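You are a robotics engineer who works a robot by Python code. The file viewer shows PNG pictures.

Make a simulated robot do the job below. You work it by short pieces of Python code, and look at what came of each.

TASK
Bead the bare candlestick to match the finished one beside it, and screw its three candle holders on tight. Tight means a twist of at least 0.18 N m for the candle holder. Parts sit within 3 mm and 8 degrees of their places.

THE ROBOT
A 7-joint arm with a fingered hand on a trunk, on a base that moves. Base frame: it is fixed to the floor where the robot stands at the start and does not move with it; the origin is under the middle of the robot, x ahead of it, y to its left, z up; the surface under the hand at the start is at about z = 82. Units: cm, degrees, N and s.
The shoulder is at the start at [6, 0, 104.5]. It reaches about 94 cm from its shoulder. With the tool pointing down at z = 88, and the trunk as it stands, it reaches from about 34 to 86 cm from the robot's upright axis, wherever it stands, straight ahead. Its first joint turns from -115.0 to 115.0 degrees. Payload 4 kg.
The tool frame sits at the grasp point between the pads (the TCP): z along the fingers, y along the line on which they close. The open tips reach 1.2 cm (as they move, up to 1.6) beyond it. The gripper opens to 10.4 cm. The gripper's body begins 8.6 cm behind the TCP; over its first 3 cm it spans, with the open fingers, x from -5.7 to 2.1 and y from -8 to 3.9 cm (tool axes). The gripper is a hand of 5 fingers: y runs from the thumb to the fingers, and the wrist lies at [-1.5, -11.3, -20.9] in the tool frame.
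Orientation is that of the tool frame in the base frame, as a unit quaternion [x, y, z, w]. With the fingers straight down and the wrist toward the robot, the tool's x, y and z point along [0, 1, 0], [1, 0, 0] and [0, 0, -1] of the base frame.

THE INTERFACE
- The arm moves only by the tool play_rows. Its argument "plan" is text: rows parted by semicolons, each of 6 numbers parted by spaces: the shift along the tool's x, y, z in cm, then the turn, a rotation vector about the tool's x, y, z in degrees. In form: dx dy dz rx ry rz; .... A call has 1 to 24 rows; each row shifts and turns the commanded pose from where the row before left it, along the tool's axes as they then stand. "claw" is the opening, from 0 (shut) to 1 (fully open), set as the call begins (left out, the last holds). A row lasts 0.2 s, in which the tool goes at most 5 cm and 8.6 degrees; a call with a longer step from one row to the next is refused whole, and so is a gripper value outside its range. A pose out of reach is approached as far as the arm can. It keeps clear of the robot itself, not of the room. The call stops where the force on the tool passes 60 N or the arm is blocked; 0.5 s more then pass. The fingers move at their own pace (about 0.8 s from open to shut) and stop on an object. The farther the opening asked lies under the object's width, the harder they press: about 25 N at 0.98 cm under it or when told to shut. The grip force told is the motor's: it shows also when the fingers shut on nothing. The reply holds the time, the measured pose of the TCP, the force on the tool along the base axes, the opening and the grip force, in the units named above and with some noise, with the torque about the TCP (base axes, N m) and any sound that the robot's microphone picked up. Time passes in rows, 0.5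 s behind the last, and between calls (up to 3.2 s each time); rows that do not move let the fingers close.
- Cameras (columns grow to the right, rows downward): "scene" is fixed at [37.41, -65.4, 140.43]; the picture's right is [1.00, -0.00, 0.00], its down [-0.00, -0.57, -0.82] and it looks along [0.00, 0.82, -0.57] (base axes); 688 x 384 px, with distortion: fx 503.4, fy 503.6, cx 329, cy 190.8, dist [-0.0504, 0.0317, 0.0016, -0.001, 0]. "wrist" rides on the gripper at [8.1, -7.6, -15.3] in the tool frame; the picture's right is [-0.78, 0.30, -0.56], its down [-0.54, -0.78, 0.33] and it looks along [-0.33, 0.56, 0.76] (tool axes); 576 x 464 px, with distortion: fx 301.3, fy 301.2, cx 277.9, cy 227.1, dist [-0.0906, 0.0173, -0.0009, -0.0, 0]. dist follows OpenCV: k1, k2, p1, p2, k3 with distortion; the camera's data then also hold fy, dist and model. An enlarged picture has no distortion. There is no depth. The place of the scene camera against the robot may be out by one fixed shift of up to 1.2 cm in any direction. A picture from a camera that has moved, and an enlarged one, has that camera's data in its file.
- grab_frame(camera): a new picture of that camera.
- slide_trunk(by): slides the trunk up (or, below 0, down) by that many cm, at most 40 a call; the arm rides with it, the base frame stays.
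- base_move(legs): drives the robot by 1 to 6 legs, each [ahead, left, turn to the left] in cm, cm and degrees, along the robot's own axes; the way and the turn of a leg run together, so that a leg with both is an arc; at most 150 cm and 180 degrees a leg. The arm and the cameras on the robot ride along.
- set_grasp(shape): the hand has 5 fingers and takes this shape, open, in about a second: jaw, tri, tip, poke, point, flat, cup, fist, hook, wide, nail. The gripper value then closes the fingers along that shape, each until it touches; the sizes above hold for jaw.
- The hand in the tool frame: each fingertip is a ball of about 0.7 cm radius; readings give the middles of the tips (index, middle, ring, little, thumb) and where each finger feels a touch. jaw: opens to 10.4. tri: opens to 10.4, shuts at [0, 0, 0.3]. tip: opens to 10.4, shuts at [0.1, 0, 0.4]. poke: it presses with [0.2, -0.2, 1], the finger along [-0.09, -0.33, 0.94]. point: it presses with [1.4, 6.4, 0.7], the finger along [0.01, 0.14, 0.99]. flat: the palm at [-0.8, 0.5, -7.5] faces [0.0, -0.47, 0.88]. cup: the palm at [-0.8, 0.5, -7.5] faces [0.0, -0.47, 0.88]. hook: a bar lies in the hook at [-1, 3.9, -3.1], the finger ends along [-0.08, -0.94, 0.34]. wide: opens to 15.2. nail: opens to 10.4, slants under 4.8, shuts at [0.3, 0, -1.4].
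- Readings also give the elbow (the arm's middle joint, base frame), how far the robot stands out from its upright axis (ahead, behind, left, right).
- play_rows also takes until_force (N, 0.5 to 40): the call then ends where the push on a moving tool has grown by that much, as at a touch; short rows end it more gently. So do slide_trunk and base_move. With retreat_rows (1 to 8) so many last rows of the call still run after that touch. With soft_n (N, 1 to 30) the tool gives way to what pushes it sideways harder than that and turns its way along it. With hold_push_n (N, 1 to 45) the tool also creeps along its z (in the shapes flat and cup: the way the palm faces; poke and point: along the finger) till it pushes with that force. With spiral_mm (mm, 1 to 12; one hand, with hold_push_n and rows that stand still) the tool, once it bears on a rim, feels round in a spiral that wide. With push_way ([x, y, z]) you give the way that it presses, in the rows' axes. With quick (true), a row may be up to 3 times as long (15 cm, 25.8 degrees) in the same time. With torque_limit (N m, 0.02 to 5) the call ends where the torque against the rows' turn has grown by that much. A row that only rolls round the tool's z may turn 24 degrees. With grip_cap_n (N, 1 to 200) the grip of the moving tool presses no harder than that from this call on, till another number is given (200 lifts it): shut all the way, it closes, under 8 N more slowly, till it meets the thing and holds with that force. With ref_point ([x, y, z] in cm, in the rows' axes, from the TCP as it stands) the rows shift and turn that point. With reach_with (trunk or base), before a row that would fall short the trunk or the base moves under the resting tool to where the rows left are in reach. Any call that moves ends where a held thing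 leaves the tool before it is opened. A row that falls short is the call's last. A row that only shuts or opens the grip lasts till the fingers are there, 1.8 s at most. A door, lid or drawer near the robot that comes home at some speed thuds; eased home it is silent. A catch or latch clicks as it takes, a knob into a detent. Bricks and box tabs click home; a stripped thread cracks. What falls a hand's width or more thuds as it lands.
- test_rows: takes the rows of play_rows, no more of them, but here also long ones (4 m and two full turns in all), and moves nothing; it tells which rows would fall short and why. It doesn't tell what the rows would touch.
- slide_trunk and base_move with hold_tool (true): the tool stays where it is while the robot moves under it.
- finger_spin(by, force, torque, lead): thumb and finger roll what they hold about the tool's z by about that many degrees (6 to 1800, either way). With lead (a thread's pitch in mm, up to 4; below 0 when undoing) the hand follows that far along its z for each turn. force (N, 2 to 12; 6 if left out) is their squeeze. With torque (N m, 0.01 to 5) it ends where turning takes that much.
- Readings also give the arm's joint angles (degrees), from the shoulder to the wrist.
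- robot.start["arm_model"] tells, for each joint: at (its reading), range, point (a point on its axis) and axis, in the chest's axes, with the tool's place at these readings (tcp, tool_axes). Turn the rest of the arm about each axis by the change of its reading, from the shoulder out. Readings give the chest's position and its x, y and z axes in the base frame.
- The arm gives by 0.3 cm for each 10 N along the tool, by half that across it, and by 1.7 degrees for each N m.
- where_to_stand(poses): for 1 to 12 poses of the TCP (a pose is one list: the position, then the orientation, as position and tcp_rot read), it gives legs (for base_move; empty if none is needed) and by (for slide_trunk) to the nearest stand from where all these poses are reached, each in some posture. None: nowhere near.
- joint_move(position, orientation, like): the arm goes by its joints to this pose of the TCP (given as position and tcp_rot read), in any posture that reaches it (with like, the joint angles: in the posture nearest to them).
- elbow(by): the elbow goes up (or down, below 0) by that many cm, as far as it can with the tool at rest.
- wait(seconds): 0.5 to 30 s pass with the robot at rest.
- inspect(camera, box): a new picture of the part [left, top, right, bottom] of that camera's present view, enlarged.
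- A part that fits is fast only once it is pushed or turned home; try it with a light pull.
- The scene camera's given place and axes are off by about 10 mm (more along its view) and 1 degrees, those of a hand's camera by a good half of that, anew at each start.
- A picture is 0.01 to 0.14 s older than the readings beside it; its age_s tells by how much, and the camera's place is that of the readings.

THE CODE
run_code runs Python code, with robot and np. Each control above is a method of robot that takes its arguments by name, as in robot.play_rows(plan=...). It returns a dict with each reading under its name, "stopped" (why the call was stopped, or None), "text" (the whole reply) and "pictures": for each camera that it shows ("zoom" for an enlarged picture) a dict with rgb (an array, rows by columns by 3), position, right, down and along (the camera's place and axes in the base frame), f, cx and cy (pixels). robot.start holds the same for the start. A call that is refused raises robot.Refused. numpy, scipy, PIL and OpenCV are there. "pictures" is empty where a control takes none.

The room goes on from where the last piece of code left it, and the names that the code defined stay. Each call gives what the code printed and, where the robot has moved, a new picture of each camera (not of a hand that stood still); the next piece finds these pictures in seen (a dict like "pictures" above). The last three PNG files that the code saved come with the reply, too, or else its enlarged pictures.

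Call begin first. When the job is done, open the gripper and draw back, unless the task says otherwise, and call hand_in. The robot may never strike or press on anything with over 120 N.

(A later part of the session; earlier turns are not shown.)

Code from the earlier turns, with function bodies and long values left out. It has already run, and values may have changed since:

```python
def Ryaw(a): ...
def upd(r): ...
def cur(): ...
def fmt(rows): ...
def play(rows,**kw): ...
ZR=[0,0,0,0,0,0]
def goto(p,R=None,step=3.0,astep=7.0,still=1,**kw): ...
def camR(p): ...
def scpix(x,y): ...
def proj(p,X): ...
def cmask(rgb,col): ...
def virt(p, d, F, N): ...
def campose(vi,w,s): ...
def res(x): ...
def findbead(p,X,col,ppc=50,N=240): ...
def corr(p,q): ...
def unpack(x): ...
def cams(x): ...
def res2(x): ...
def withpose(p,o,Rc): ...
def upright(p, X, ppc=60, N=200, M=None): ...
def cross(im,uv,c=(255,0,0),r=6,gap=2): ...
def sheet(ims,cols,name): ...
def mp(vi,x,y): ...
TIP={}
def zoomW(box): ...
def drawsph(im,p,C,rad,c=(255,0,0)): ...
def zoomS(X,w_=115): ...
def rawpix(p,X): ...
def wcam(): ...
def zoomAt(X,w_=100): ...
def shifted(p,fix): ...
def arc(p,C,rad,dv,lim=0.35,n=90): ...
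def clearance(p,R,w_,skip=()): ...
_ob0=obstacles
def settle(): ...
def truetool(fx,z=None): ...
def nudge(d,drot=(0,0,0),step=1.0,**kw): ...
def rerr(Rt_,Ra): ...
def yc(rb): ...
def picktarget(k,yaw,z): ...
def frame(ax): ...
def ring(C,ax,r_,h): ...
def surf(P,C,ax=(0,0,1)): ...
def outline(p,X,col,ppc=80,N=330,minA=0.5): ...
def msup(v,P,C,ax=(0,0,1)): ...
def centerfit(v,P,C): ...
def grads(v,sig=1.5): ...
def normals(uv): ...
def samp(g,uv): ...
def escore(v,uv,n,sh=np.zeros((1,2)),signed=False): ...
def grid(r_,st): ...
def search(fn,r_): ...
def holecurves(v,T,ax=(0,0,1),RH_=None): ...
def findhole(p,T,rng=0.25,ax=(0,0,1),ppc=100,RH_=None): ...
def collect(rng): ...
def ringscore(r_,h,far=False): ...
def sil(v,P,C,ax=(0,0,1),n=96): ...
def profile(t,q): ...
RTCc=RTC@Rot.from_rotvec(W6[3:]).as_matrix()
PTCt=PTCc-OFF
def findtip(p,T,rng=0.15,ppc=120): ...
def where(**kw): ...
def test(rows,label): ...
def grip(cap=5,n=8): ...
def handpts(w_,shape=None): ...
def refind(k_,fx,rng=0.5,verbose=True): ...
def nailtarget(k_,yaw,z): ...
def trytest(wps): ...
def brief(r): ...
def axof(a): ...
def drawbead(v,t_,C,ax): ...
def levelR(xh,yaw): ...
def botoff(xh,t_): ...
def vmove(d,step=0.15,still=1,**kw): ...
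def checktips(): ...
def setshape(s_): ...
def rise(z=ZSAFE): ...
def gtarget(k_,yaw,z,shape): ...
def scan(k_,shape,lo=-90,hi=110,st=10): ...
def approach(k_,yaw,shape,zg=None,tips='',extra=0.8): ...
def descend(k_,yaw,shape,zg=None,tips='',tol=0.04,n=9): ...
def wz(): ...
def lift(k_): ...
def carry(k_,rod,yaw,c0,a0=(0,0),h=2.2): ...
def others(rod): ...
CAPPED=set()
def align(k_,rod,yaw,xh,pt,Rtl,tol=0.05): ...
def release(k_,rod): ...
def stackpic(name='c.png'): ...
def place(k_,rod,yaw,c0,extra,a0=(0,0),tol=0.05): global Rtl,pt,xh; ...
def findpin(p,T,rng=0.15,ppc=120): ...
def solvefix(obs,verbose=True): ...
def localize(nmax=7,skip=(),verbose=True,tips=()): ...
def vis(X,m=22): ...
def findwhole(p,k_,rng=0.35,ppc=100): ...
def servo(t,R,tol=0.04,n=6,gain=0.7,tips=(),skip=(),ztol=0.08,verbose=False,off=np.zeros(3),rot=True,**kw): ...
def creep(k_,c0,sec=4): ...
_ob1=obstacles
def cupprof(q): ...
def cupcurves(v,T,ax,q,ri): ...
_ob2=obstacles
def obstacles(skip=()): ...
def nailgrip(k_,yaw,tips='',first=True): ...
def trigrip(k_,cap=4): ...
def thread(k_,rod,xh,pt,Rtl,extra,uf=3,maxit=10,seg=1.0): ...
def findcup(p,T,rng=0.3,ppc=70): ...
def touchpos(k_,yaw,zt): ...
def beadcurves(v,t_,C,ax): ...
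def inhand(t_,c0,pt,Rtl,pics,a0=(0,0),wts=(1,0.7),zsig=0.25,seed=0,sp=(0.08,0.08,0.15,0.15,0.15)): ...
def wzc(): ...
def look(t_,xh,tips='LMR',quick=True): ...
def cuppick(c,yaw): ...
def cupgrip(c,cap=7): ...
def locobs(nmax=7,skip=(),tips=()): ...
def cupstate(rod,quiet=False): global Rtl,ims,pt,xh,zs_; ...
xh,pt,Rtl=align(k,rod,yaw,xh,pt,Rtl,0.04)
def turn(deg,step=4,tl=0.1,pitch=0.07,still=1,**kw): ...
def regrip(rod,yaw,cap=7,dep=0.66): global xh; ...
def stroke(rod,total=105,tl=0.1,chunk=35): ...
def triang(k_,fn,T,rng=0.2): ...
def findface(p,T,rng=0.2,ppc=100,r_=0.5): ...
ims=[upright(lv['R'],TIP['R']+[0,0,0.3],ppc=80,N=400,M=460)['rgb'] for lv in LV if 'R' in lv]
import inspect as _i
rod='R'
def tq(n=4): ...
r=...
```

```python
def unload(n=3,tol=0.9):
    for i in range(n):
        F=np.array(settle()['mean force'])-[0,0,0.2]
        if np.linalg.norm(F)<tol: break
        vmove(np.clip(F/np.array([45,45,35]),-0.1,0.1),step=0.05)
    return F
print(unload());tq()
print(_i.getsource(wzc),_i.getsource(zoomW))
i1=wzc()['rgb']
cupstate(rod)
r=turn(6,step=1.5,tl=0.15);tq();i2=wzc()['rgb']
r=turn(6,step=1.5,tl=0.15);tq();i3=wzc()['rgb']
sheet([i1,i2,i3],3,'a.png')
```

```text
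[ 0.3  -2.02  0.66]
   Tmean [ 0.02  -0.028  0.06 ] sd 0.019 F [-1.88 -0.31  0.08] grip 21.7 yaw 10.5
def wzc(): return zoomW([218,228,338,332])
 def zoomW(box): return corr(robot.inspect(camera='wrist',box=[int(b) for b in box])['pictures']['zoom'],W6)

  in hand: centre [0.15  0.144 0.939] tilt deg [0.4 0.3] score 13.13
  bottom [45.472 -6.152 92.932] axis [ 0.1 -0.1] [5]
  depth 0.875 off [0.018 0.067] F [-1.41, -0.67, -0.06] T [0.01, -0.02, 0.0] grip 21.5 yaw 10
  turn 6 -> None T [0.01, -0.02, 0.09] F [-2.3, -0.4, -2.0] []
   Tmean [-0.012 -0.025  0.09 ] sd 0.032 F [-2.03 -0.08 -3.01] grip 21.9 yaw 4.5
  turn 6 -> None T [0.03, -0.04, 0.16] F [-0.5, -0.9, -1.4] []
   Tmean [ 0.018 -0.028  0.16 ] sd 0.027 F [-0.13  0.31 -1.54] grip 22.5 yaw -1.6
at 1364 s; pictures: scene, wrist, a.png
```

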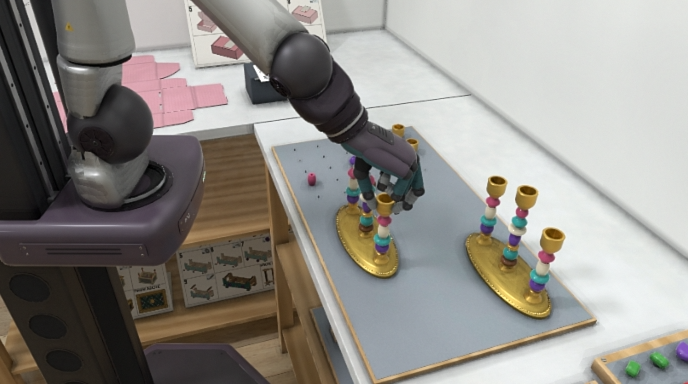

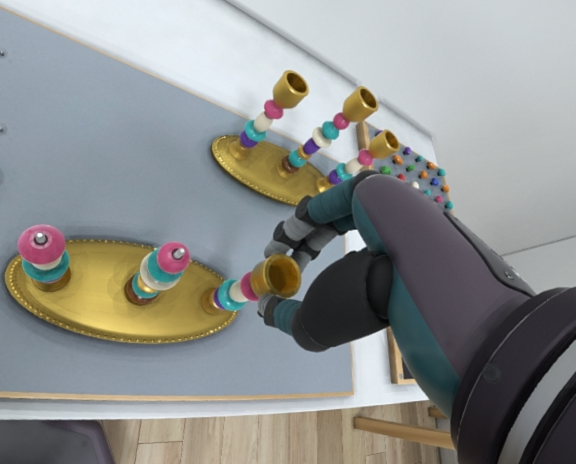

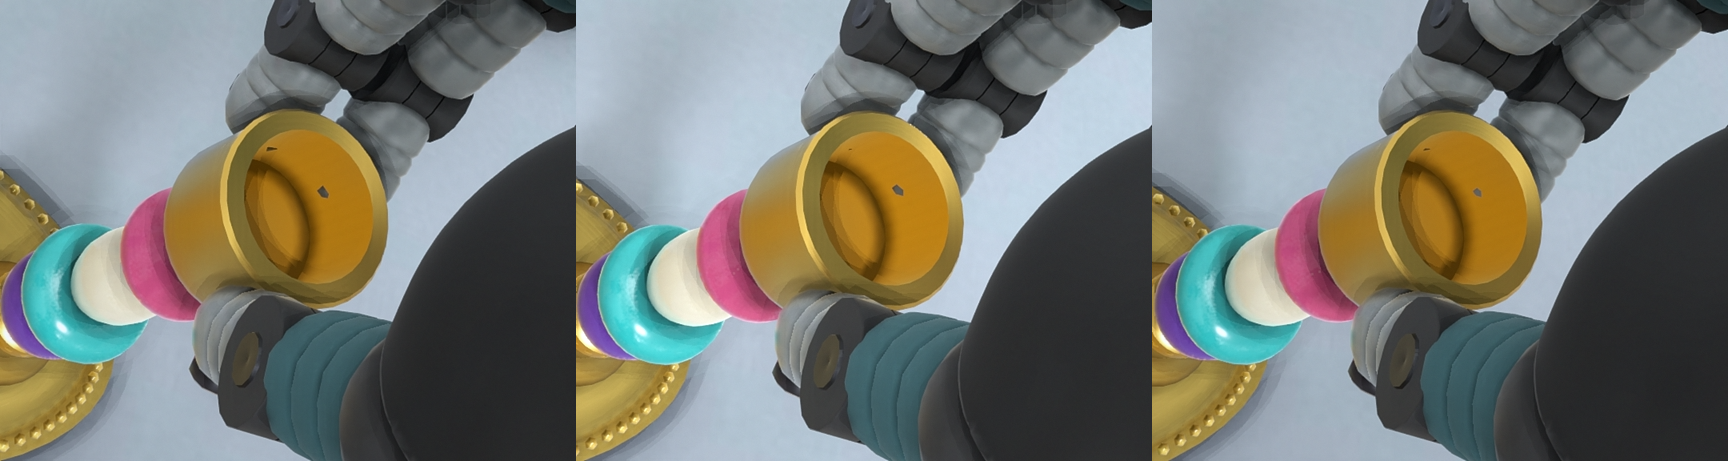

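```python
import cv2
from scipy.ndimage import map_coordinates, gaussian_filter
def rimshot():
    z=zoomW([240,238,322,312]);Rtool=camR(z)@RTCc.T;p=z['position']-Rtool@PTCt
    return z,p,Rtool
def unwrap(shot,x,h=1.485,rs=np.arange(0.8,1.6,0.005),th=np.radians(np.arange(0,360,0.5))):
    z,p,Rt_=shot;a=axof(x[3:]);e1=np.array([1.,0,0]);e1-=a*(a@e1);e1/=np.linalg.norm(e1);e2=np.cross(-a,e1)
    P=x[:3]+a*h+rs[:,None,None]*(np.cos(th)[None,:,None]*e1+np.sin(th)[None,:,None]*e2)
    uv=proj(z,(p+P.reshape(-1,3)@Rt_.T)).reshape(len(rs),len(th),2)
    return np.stack([map_coordinates(z['rgb'][...,c].astype(float),[uv[...,1],uv[...,0]],order=1,mode='nearest') for c in range(3)],-1)
cupstate(rod)
s0=rimshot();U=unwrap(s0,xh)
from PIL import Image
Image.fromarray(cv2.resize(U.astype(np.uint8),None,fx=2,fy=2)).save('a.png');Image.fromarray(s0[0]['rgb']).save('b.png')
```

```text
in hand: centre [0.109 0.135 0.935] tilt deg [0.8 1.3] score 11.26
  bottom [45.439 -6.206 92.947] axis [0.9 0.2] [3]
  depth 0.860 off [-0.015  0.014] F [-0.45, -0.21, -1.06] T [0.0, 0.01, 0.13] grip 22.5 yaw -1
at 1365 s; pictures: scene, wrist, a.png, b.png
```

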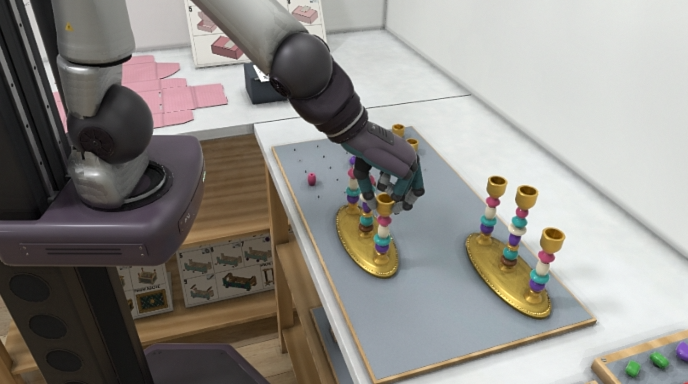

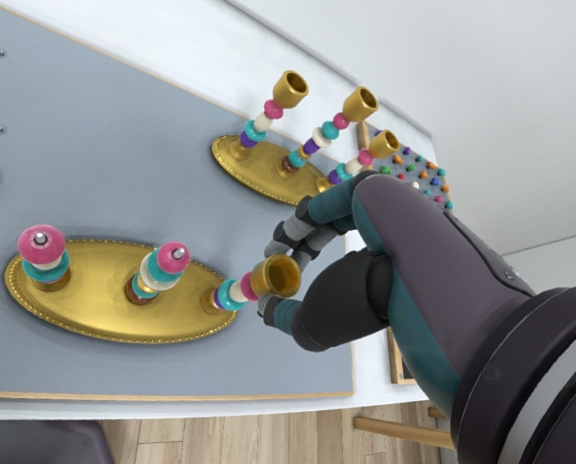

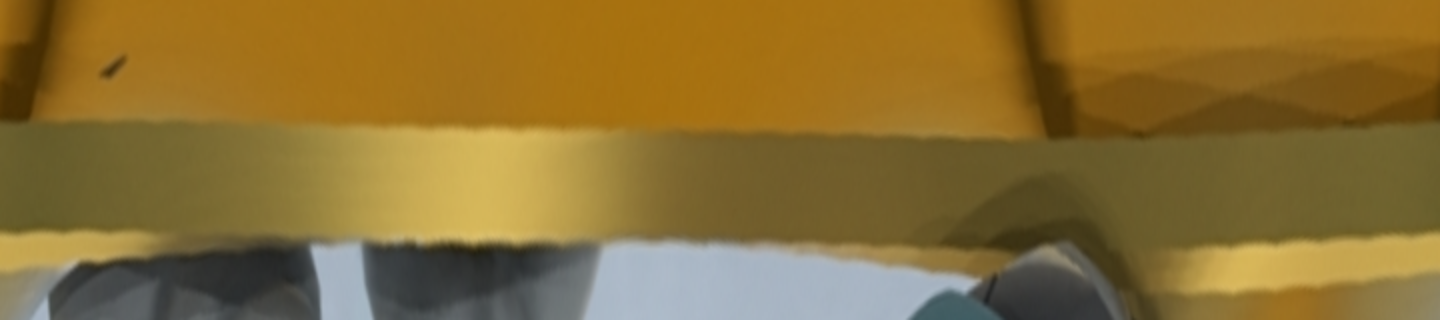

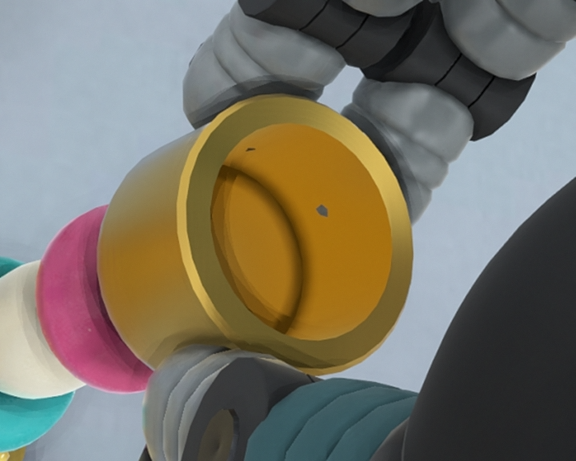

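```python
from scipy.ndimage import gaussian_filter1d, median_filter
RS=np.arange(0.8,1.6,0.005);TH=np.radians(np.arange(0,360,0.5))
def edges(U):
    G=np.linalg.norm(gaussian_filter(U,(2,1.5,0),order=(1,0,0),mode=('nearest','wrap','nearest')),axis=-1);out=[]
    for lo,hi in ((1.05,1.2),(1.34,1.435)):
        m=(RS>=lo)&(RS<=hi);g=G[m];i=np.clip(g.argmax(0),1,m.sum()-2);j=np.arange(len(TH))
        a,b,c=g[i-1,j],g[i,j],g[i+1,j];e=RS[m][i]+0.005*np.clip(0.5*(a-c)/(a-2*b+c-1e-9),-1,1)
        d=e-gaussian_filter1d(median_filter(e,31,mode='wrap'),12,mode='wrap');d=np.where(abs(d)<0.015,d,0);out.append(d)
    return out
E=edges(U)
for d in E:
    S=np.array([np.mean(d*np.exp(-1j*n*TH)) for n in range(12,70)]);o=np.argsort(-abs(S))[:5];print([(int(k+12),round(abs(S[k])*1e4,1),round(np.degrees(-np.angle(S[k]))/(k+12),2)) for k in o])
```

```text
[(32, np.float64(8.3), np.float64(4.82)), (31, np.float64(3.2), np.float64(2.68)), (33, np.float64(3.0), np.float64(1.17)), (20, np.float64(2.1), np.float64(-1.73)), (64, np.float64(2.0), np.float64(-0.66))]
[(32, np.float64(9.9), np.float64(4.62)), (17, np.float64(7.1), np.float64(-2.25)), (31, np.float64(6.8), np.float64(2.09)), (15, np.float64(6.5), np.float64(-11.58)), (18, np.float64(6.2), np.float64(-1.23))]
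at 1365 s; pictures: none, as the robot has not moved
```

```python
def phase(x=None):
    x=xh if x is None else x
    s=rimshot();best=None
    # recentre on the inner edge
    x=x.copy()
    for it in range(2):
        U=unwrap(s,x);G=np.linalg.norm(gaussian_filter(U,(2,3,0),order=(1,0,0),mode=('nearest','wrap','nearest')),axis=-1)
        m=(RS>=1.0)&(RS<=1.27);e=RS[m][G[m].argmax(0)];A=np.c_[np.ones_like(TH),np.cos(TH),np.sin(TH)];w=np.ones_like(TH)
        for k_ in range(5):
            c=np.linalg.lstsq(A*w[:,None],e*w,rcond=None)[0];w=1/np.sqrt(1+((e-A@c)/0.015)**2)
        x[0]+=c[1];x[1]+=c[2]
    E=edges(unwrap(s,x));S=[np.mean(d*np.exp(-32j*TH)) for d in E];St=S[0]+0.5*S[1]
    return np.degrees(-np.angle(St))/32,abs(S[0])*1e4,x[:2]
def yawnow(): R_=cur()[1];return np.degrees(np.arctan2(R_[1,1],R_[0,1]))
wr=lambda a:(a+5.625)%11.25-5.625
def probe(n=6,d=4,step=2,lim=0.25):
    ph,amp,c=phase();y0=yawnow();tot=0
    for i in range(n):
        a=-axof(xh[3:]);k_=int(np.ceil(d/step));rows=[list(a*0.07*d/k_/360)+list(a*d/k_)]*k_
        r=upd(robot.play_rows(plan=fmt(rows),ref_point=[float(v) for v in xh[:3]]))
        p2,amp,c=phase();dp=wr(p2-ph);ph=p2;tot+=dp
        r2=settle()
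        print('yaw %.1f turned %.1f slip %.2f (sum %.2f) amp %.1f'%(yawnow(),y0-yawnow(),dp,tot,amp),c.round(3),'T',r['wrist_torque'][2],r2['wrist_torque'][2],'F',r2['mean force'],'grip',r2['finger_force'],[l for l in r['text'].split('\n') if l.startswith(('sound','heard','micro'))])
        if (r['wrist_torque'][2]+r2['wrist_torque'][2])/2>lim or np.linalg.norm(r2['mean force'])>7: break
probe(6)
```

```text
yaw -5.3 turned 3.6 slip -1.91 (sum -1.91) amp 9.9 [0.069 0.116] T 0.24 0.19 F [-0.12, -0.46, -1.57] grip 21.7 []
yaw -9.3 turned 7.7 slip -0.45 (sum -2.36) amp 9.6 [0.067 0.11 ] T 0.22 0.21 F [-0.03, -0.88, -2.66] grip 22.4 []
yaw -13.4 turned 11.8 slip -0.66 (sum -3.02) amp 9.7 [0.074 0.117] T 0.18 0.19 F [-1.2, -2.37, -1.22] grip 22.5 []
yaw -17.2 turned 15.6 slip -0.24 (sum -3.26) amp 10.2 [0.062 0.11 ] T 0.23 0.22 F [-2.21, -1.61, -0.14] grip 21.8 []
yaw -21.3 turned 19.7 slip -0.76 (sum -4.02) amp 10.2 [0.046 0.117] T 0.24 0.21 F [-2.53, -1.23, 0.41] grip 22.0 []
yaw -25.2 turned 23.5 slip -0.44 (sum -4.46) amp 9.5 [0.076 0.094] T 0.28 0.22 F [-2.34, -0.44, -2.29] grip 22.1 []
at 1372 s; pictures: scene, wrist, 4450_zoom.png, 4453_zoom.png, 4456_zoom.png
```

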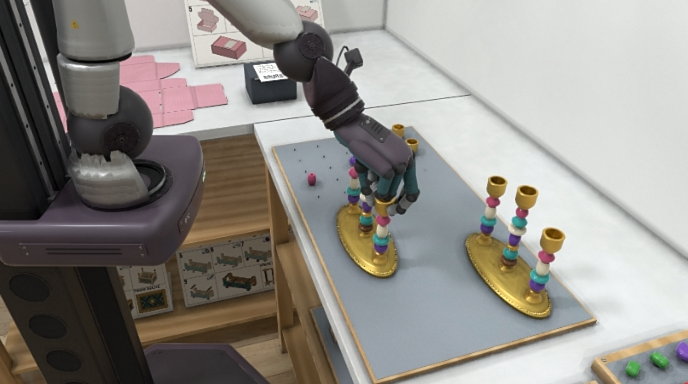

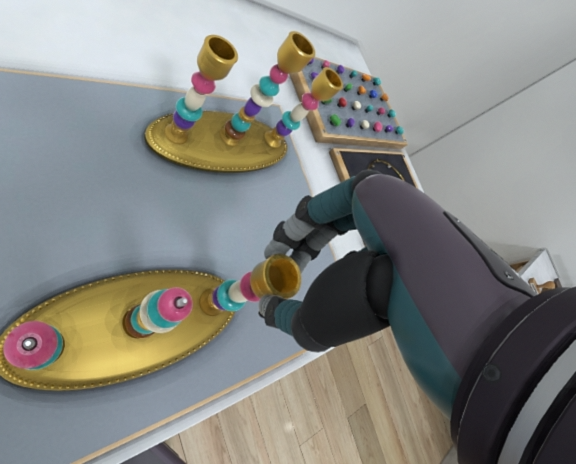

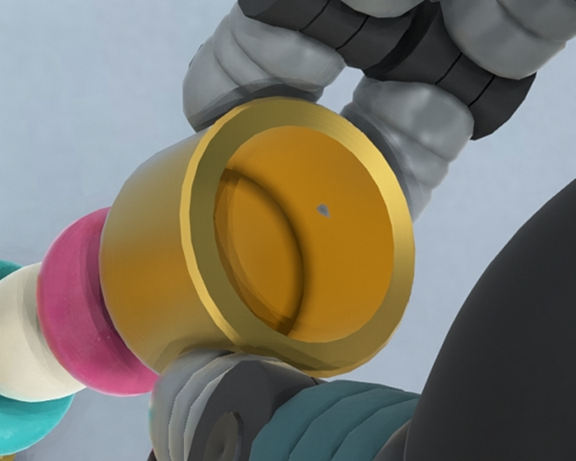

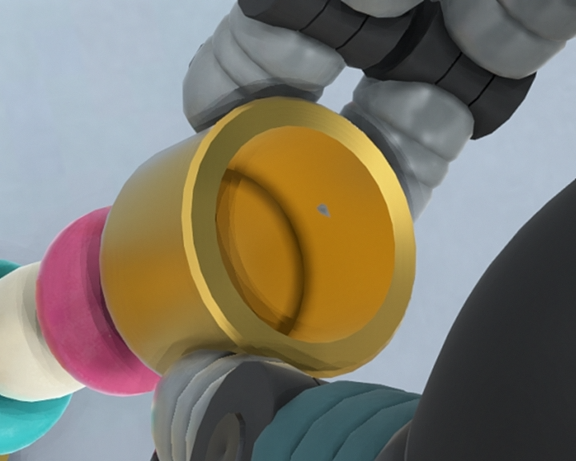

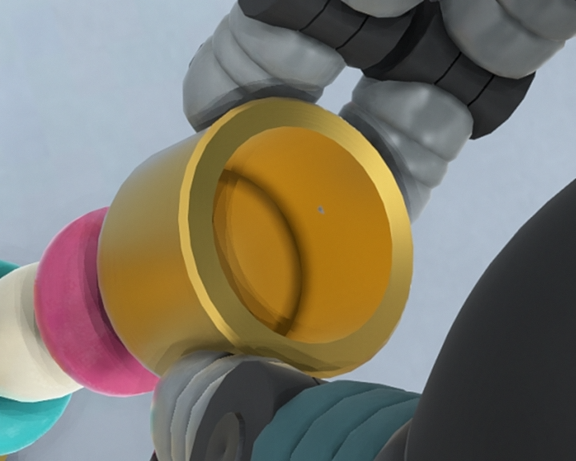

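```python
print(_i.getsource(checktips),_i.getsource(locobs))
tq(4)
checktips()
sp=robot.grab_frame(camera='scene')
```

```text
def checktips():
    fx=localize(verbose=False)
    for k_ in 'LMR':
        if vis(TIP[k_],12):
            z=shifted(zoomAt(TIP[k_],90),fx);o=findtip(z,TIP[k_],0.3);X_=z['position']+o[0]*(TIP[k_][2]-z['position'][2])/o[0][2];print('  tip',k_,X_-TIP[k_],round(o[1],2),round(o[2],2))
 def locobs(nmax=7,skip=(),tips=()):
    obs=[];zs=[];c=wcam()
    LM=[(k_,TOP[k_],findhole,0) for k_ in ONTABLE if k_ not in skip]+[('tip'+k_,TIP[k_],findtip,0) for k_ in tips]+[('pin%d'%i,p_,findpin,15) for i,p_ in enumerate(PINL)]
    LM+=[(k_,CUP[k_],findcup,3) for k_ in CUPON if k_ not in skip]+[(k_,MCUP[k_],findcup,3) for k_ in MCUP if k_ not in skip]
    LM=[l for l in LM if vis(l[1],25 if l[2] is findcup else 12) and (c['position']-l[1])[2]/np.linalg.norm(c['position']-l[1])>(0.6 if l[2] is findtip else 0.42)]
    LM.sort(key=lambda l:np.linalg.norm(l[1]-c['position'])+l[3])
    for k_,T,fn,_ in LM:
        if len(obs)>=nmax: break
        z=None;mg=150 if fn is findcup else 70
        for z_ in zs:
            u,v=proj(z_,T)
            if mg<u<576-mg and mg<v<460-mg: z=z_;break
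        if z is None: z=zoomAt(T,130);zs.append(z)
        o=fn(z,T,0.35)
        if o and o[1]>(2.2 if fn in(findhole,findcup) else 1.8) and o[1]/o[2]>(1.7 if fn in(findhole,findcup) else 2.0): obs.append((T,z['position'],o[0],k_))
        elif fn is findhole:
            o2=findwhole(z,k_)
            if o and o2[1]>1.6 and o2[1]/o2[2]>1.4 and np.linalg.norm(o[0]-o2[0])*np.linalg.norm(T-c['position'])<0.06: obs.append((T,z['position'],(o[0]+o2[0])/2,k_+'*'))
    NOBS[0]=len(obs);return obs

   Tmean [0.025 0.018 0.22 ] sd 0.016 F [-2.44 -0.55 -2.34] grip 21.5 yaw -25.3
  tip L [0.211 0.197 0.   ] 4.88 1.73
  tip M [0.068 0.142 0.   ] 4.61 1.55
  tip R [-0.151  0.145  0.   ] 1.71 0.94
at 1374 s; pictures: scene, wrist, 4466_zoom.png, 4467_zoom.png, 4468_zoom.png
```

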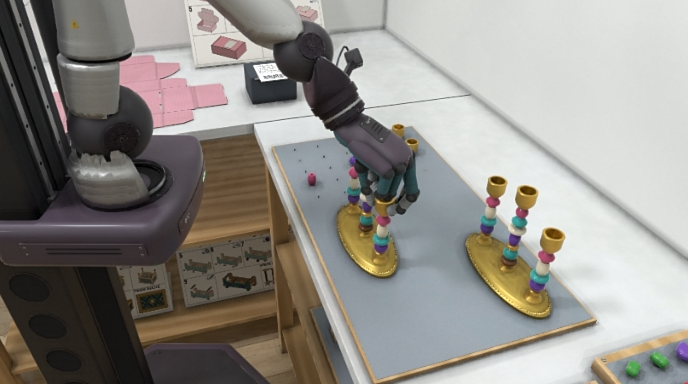

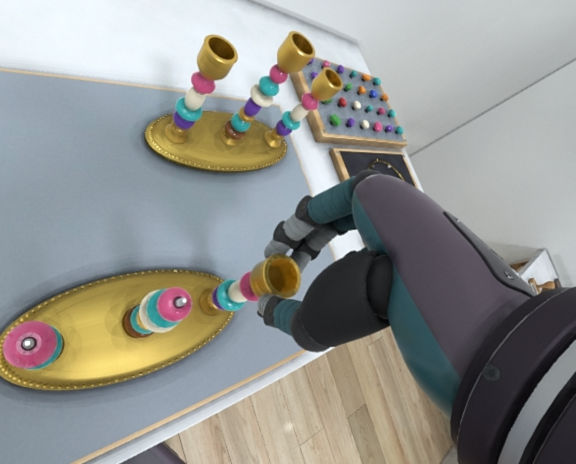

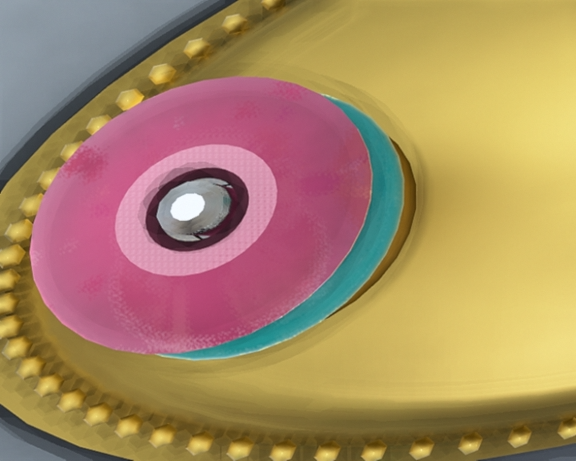

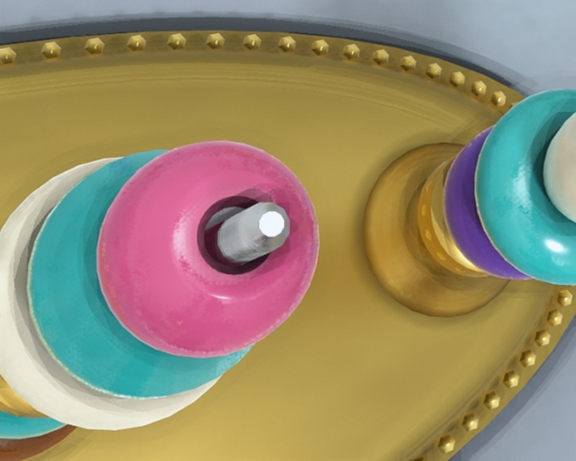

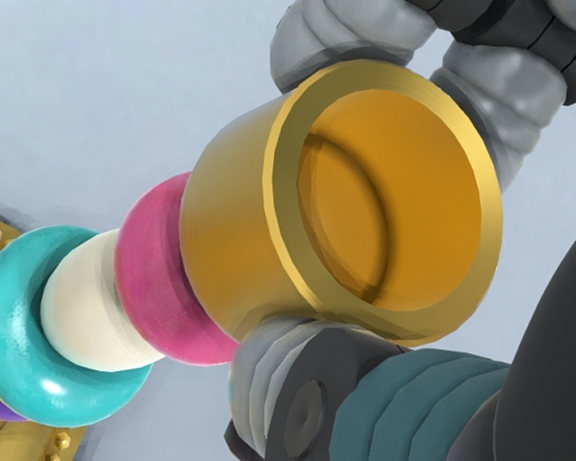

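```python
def trayshot(): return robot.inspect(camera='scene',box=[325,190,415,285])['pictures']['zoom']['rgb']
def trayshift(a,b):
    # ECC affine on gold mask
    g=lambda im:(lambda f:gaussian_filter(np.clip((f[...,0]+f[...,1])/2-f[...,2],0,80),1.5).astype(np.float32))(im.astype(float))
    A,B=g(a),g(b);h,w=A.shape;out=[]
    for (y0,y1,x0,x1) in ((int(h*.75),h,0,w),(int(h*.15),int(h*.5),0,int(w*.35))):
        m=np.zeros(A.shape,np.uint8);m[y0:y1,x0:x1]=1;W=np.eye(2,3,dtype=np.float32)
        try: cv2.findTransformECC(A,B,W,cv2.MOTION_TRANSLATION,(3,60,1e-5),m,1);out.append(W[:,2].round(1))
        except Exception as e: out.append(None)
    return out
t0=trayshot()
for i in range(4):
    F=np.array(settle()['mean force'])
    if F[2]>3: break
    vmove([0,0,-0.08],step=0.04)
tq(2)
probe(5,lim=0.27)
t1=trayshot();print(trayshift(t0,t1));sheet([t0,t1],2,'a.png')
```

```text
Tmean [0.005 0.015 0.06 ] sd 0.020 F [-2.17 -0.06  2.49] grip 21.9 yaw -25.6
yaw -29.2 turned 3.7 slip -3.66 (sum -3.66) amp 9.2 [0.121 0.137] T 0.09 0.12 F [-1.43, 0.84, 2.92] grip 21.7 []
yaw -33.3 turned 7.7 slip -3.02 (sum -6.68) amp 8.3 [0.067 0.132] T 0.18 0.16 F [-0.61, 0.8, 4.72] grip 21.9 []
yaw -37.4 turned 11.9 slip -2.38 (sum -9.06) amp 9.4 [0.025 0.144] T 0.21 0.19 F [-1.29, 0.25, 3.43] grip 21.9 []
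yaw -41.5 turned 15.9 slip -2.72 (sum -11.78) amp 10.2 [0.129 0.154] T 0.19 0.21 F [-3.61, 0.08, 2.91] grip 22.1 []
yaw -45.4 turned 19.9 slip -1.41 (sum -13.19) amp 5.3 [0.122 0.176] T 0.15 0.19 F [-2.88, -1.75, 3.64] grip 21.9 []
[array([ 1.6, -1.9], dtype=float32), array([5.1, 7.9], dtype=float32)]
at 1387 s; pictures: scene, wrist, a.png
```

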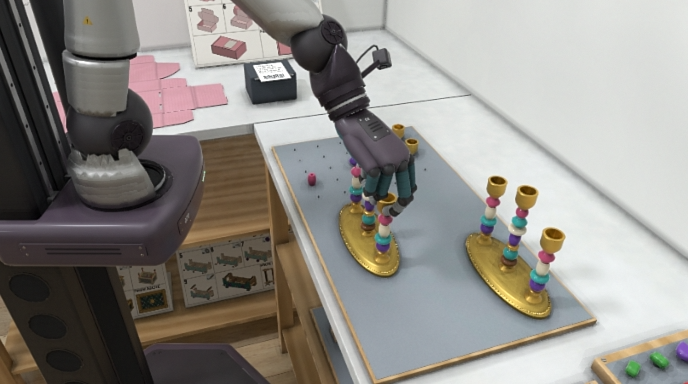

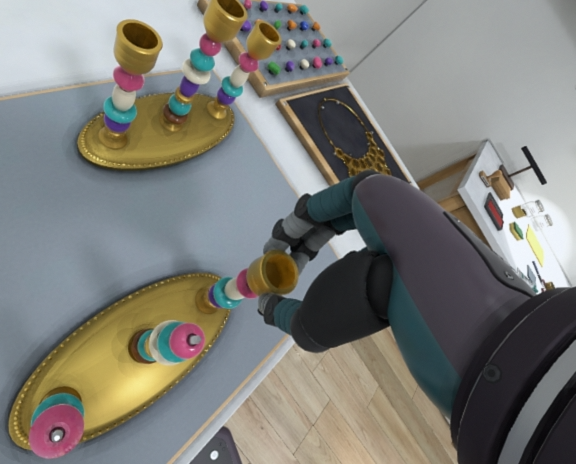

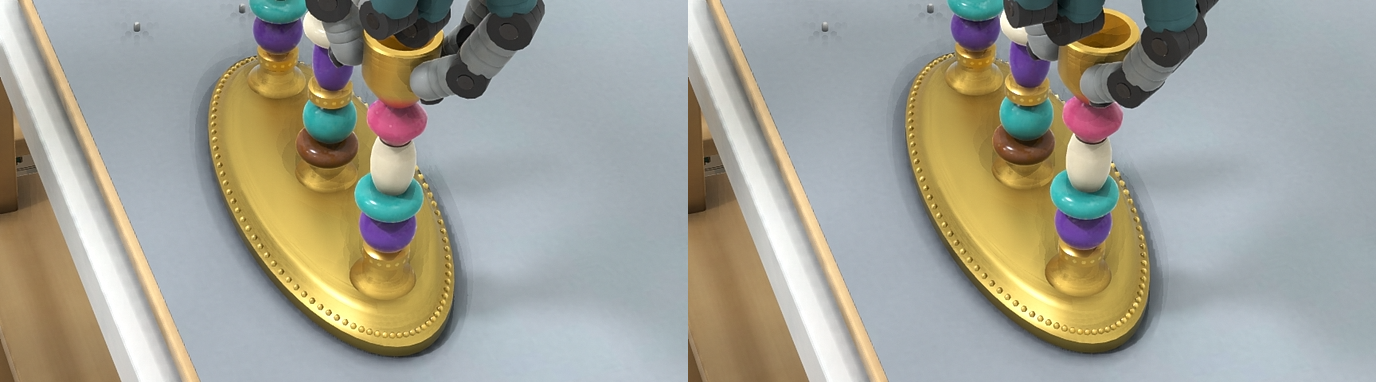

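```python
r=play([ZR]*4,claw=3.7/10.4);brief(r);tq(8)
rise(100.5)
goto([45.6,-5.0,100.5],50,step=2,astep=6);tq(6)
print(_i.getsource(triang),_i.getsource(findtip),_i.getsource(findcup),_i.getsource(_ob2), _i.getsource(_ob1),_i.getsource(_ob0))
```

```text
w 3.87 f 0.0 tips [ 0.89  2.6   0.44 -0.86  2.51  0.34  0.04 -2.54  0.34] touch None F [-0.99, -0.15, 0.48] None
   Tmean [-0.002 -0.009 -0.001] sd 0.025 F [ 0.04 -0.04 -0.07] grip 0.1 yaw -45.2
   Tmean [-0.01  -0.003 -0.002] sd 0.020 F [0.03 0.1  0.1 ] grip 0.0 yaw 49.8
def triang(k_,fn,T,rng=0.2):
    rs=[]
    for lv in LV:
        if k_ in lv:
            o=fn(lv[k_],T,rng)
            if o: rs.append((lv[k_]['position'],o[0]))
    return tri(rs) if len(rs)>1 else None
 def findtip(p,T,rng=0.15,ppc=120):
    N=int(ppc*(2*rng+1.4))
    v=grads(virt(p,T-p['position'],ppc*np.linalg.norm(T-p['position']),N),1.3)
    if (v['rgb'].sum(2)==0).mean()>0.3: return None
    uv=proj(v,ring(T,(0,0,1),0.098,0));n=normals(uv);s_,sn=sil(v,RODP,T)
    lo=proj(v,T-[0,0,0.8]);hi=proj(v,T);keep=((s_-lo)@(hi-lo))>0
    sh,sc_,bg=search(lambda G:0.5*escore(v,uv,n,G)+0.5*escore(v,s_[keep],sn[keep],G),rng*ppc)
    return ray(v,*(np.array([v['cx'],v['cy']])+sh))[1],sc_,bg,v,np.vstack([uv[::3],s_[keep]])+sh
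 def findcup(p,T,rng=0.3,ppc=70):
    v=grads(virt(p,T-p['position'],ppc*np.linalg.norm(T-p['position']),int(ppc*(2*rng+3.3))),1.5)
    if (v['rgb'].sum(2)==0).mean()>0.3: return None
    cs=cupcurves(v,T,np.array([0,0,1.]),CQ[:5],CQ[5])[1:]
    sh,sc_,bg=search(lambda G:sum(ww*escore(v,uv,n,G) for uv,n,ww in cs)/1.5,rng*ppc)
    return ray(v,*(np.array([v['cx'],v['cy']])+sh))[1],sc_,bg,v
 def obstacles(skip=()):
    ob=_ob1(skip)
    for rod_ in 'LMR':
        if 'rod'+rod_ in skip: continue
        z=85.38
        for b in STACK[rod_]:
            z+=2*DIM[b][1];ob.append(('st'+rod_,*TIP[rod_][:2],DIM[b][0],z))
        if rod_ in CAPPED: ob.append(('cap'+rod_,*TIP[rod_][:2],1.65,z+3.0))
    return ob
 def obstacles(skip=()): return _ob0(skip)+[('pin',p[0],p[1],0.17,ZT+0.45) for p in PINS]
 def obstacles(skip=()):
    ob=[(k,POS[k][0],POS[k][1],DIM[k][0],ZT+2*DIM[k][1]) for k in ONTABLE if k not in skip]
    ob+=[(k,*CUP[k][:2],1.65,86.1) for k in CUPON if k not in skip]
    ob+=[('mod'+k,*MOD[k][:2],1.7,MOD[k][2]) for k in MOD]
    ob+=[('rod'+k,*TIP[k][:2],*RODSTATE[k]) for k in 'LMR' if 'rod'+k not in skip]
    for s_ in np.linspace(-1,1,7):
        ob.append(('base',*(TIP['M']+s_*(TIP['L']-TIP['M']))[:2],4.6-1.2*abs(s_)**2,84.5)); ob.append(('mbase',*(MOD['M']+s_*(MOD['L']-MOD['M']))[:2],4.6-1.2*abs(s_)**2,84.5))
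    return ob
at 1401 s; pictures: scene, wrist
```

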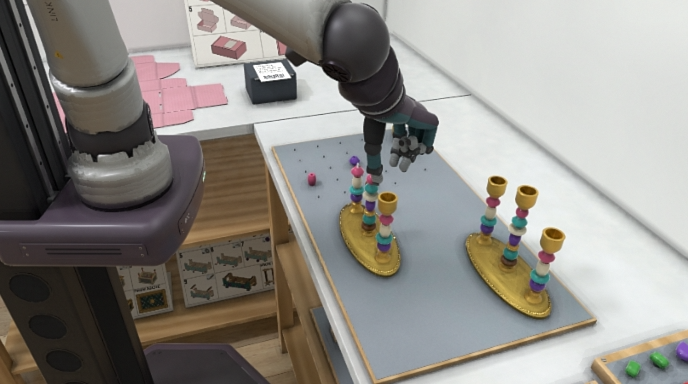

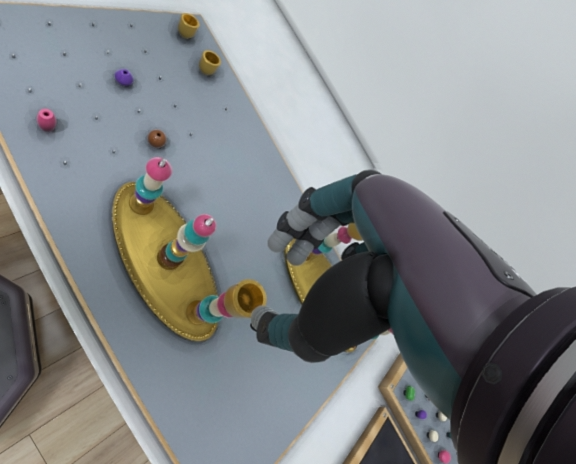

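```python
TIP0={k:v.copy() for k,v in TIP.items()}
RIMZ={'R':95.90}
def remeasure(rng=1.0,apply=True):
    fx=localize(verbose=True);new={}
    for k_ in 'LMR':
        T=TIP[k_].copy()
        if k_ in CAPPED: T[2]=RIMZ[k_]
        if not vis(T,25): continue
        for rg in (rng,0.15):
            z=shifted(zoomAt(T,130 if k_ in CAPPED else 110),fx);o=(findcup if k_ in CAPPED else findtip)(z,T,rg)
            if o is None: break
            T=z['position']+o[0]*(T[2]-z['position'][2])/o[0][2]
        if o is None: continue
        print('  ',k_,T,'moved',(T-TIP[k_])[:2],'total',(T-TIP0[k_])[:2],round(o[1],2),round(o[2],2))
        if o[1]/o[2]>1.7: new[k_]=T
    if len(new)>=2:
        ks=list(new);A=np.array([TIP0[k][:2] for k in ks]);B=np.array([new[k][:2] for k in ks]);a,b=A-A.mean(0),B-B.mean(0)
        th=np.arctan2((a[:,0]*b[:,1]-a[:,1]*b[:,0]).sum(),(a*b).sum());R2=np.array([[np.cos(th),-np.sin(th)],[np.sin(th),np.cos(th)]])
        print('   rot %.2f'%np.degrees(th),'resid',(b-a@R2.T).round(3).ravel())
        if apply:
            for k in 'LMR': TIP[k][:2]=B.mean(0)+R2@(TIP0[k][:2]-A.mean(0))
    return new
remeasure();print(TIP)
```

```text
fix [-0.057 -0.041  0.086] [ 0.044 -0.033  0.002] xpink:0.010 xbrown:0.007 xpurple:0.005 pin4:0.013 c2:0.003 pin5:0.008 pin1:0.013
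Traceback (most recent call last):
  File "code24", line 13, in findtip
    sh,sc_,bg=search(lambda G:0.5*escore(v,uv,n,G)+0.5*escore(v,s_[keep],sn[keep],G),rng*ppc)
              ~~~~~~^^^^^^^^^^^^^^^^^^^^^^^^^^^^^^^^^^^^^^^^^^^^^^^^^^^^^^^^^^^^^^^^^^^^^^^^^
  File "code21", line 23, in search
    G=grid(r_,1.0);s_=fn(G);b=G[s_.argmax()];G2=b+grid(1.5,0.125);s2=fn(G2)
                      ~~^^^
  File "code24", line 13, in <lambda>
    sh,sc_,bg=search(lambda G:0.5*escore(v,uv,n,G)+0.5*escore(v,s_[keep],sn[keep],G),rng*ppc)
                                  ~~~~~~^^^^^^^^^^
  File "code21", line 16, in escore
    a=cv2.remap(v['gx'],P[...,0],P[...,1],cv2.INTER_LINEAR);b=cv2.remap(v['gy'],P[...,0],P[...,1],cv2.INTER_LINEAR)
cv2.error: OpenCV(4.12.0) /io/opencv/modules/imgproc/src/imgwarp.cpp:1713: error: (-215:Assertion failed) dst.cols < SHRT_MAX && dst.rows < SHRT_MAX && src.cols < SHRT_MAX && src.rows < SHRT_MAX in function 'remap'
at 1401 s; pictures: 4521_zoom.png, 4522_zoom.png, 4523_zoom.png
```

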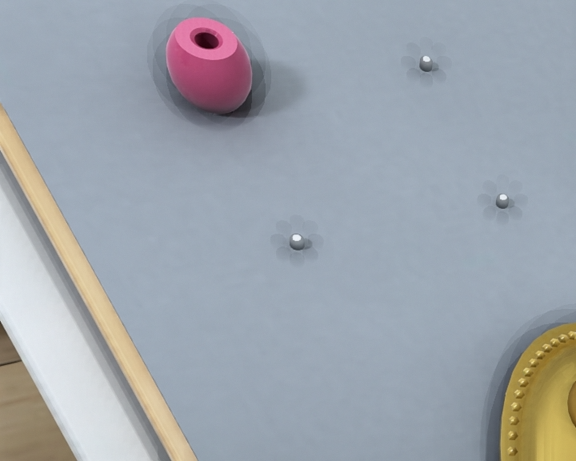

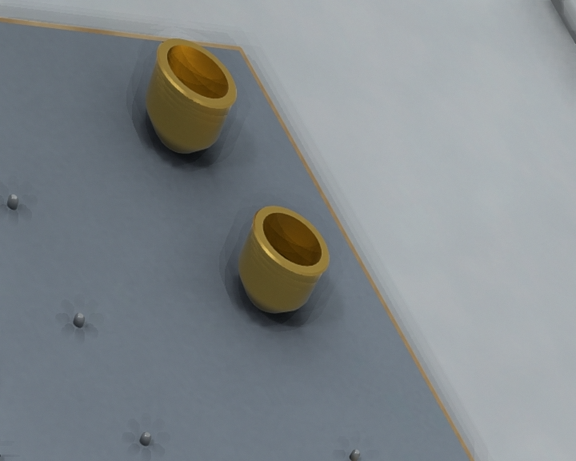

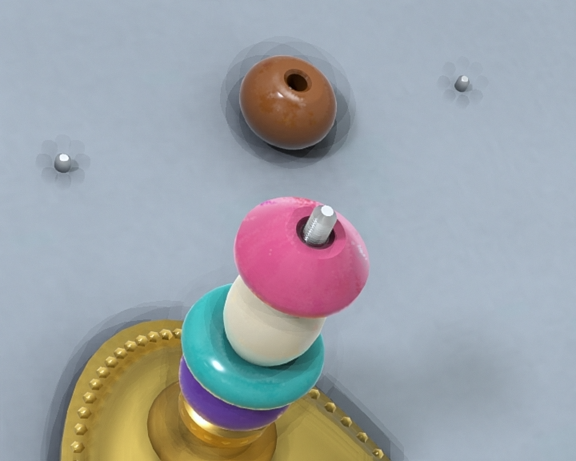

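```python
TIP['L'][:2]+=[0.6,0.3];TIP['M'][:2]+=[0.45,0.25];TIP['R'][:2]+=[0.3,0.2]
remeasure(0.65);print(TIP)
```

```text
fix [-0.057 -0.041  0.084] [ 0.046 -0.034  0.001] xpink:0.010 xbrown:0.007 xpurple:0.005 pin4:0.013 c2:0.003 pin5:0.008 pin1:0.013
   L [42.293  6.843 93.817] moved [0.098 0.121] total [0.698 0.421] 4.01 1.54
   M [44.055  0.477 96.343] moved [0.083 0.125] total [0.533 0.375] 4.33 1.74
   R [45.824 -5.879 95.9  ] moved [0.071 0.14 ] total [0.371 0.34 ] 2.98 1.42
   rot -1.46 resid [ 0.002 -0.005 -0.001 -0.004 -0.001  0.009]
{'L': array([42.29 ,  6.848, 93.817]), 'M': array([44.056,  0.481, 96.343]), 'R': array([45.826, -5.888, 93.807])}
at 1401 s; pictures: 4532_zoom.png, 4533_zoom.png, 4534_zoom.png
```

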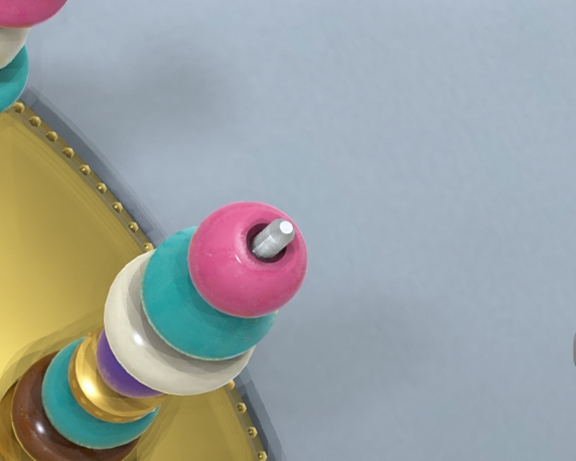

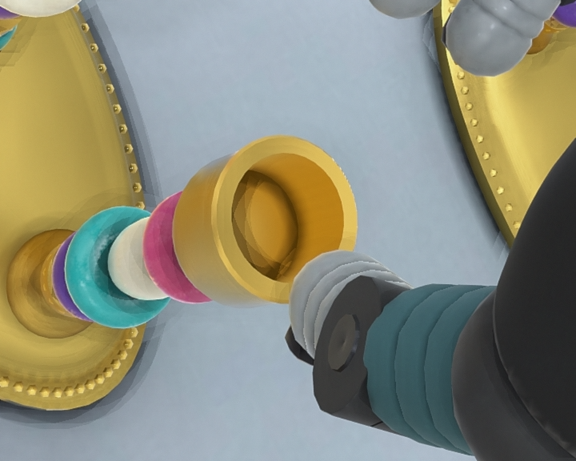

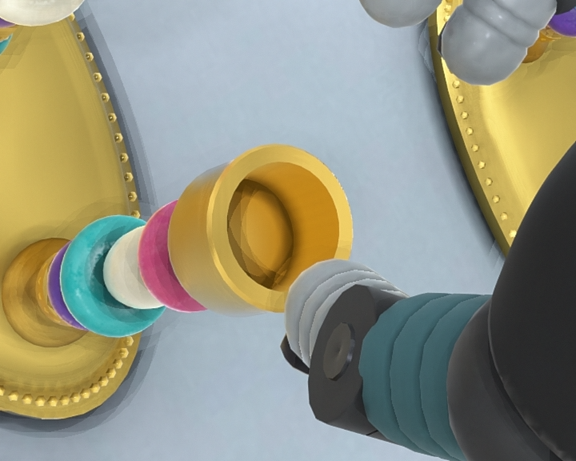

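```python
def over(rod,yaw,dep,zc=0.85):
    C=TIP[rod]+[0,0,-dep+1.485];tg=C-Ryaw(yaw)@[0,0.07,zc]
    print('clear',[clearance([tg[0],tg[1],tg[2]+d],yaw,3.7,('rod'+rod,)) for d in (0,1.5,3,5)])
    z0=cur()[0][2]
    if z0<tg[2]+3.0: rise(tg[2]+3.5);z0=cur()[0][2]
    goto([tg[0],tg[1],z0],yaw,step=2,astep=6,claw=3.7/10.4);goto(tg+[0,0,2.8],yaw,step=1.2)
    o=servo(tg+[0,0,2.7],yaw,tol=0.1,ztol=0.3,n=3,tips=others(rod))
    r=vmove([0,0,tg[2]-o[0][2]],step=0.5,until_force=3)
    if r['stopped']: raise RuntimeError('touch')
    servo(tg,yaw,tol=0.06,ztol=0.12,n=5,tips=others(rod))
def probe(n=4,d=9,step=3,lim=0.26):
    global xh
    ph,amp,c=phase();y0=yawnow();tot=0;xh[:2]=c;log=[]
    for i in range(n):
        a=-axof(xh[3:]);a=np.array([0,0,1.]);k_=int(np.ceil(d/step));rows=[list(a*0.07*d/k_/360)+list(a*d/k_)]*k_
        r=upd(robot.play_rows(plan=fmt(rows),ref_point=[float(v) for v in xh[:3]]))
        p2,amp,c=phase();dp=(p2-ph+10)%11.25-10;ph=p2;tot+=dp
        r2=settle();T=(r['wrist_torque'][2]+r2['wrist_torque'][2])/2;log.append(T)
        print('yaw %.1f turned %.1f slip %.2f (sum %.2f) amp %.1f'%(yawnow(),y0-yawnow(),dp,tot,amp),c.round(3),'T',r['wrist_torque'][2],r2['wrist_torque'][2],'F',r2['mean force'],'grip',r2['finger_force'],'pos',r2['position'],r['stopped'],[l for l in r['text'].split('\n') if l.startswith(('sound','heard','micro'))])
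        if r['stopped'] or T>lim or np.linalg.norm(r2['mean force'])>6: break
    return log
over('R',50,0.89,zc=0.95)
r=grip(10,5);r=grip(200,6);brief(r);xh=np.r_[0,0.1,0.95,0,0];cupstate(rod);t0=trayshot()
sheet(ims,2,'a.png')
```

```text
clear [(2.8, 'stM'), (3.1, 'stM'), (3.7, 'stM'), (5.0, 'stM')]
  fix [ 0.021 -0.078  0.052] [ 0.008 -0.106  0.044] tipM:0.002 tipL:0.002 xpink:0.007 xbrown:0.006 xpurple:0.008 pin4:0.010 pin5:0.013
  err [ 0.165  0.095 -0.532] [-0.15  0.34  0.25] F [-0.1   0.   -0.23] n 7
  err [ 0.295 -0.036 -0.148] [-0.15  0.36  0.24] F [-0.15 -0.19  0.05] n 7
  err [ 0.292 -0.036 -0.148] [-0.15  0.36  0.25] F [ 0.3  -0.05  0.16] n 7
  err [ 0.19  -0.032 -0.094] [0.37 0.79 0.24] F [-0.1   0.25 -0.02] n 7
  fix [ 0.075 -0.026  0.023] [ 0.033 -0.107  0.018] tipM:0.002 tipL:0.003 xpink:0.009 xbrown:0.007 xpurple:0.008 pin4:0.014 pin5:0.013
  err [ 0.191 -0.03  -2.797] [0.36 0.8  0.24] F [-0.48 -0.05  0.48] n 7
Traceback (most recent call last):
  File "code116", line 22, in <module>
    over('R',50,0.89,zc=0.95)
    ~~~~^^^^^^^^^^^^^^^^^^^^^
  File "code116", line 10, in over
    servo(tg,yaw,tol=0.06,ztol=0.12,n=5,tips=others(rod))
    ~~~~~^^^^^^^^^^^^^^^^^^^^^^^^^^^^^^^^^^^^^^^^^^^^^^^^
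  File "code51", line 34, in servo
    if np.linalg.norm(e)>1.0: raise RuntimeError('too far')
                              ^^^^^^^^^^^^^^^^^^^^^^^^^^^^^
RuntimeError: too far
at 1408 s; pictures: scene, wrist, 4577_zoom.png, 4578_zoom.png, 4579_zoom.png
```

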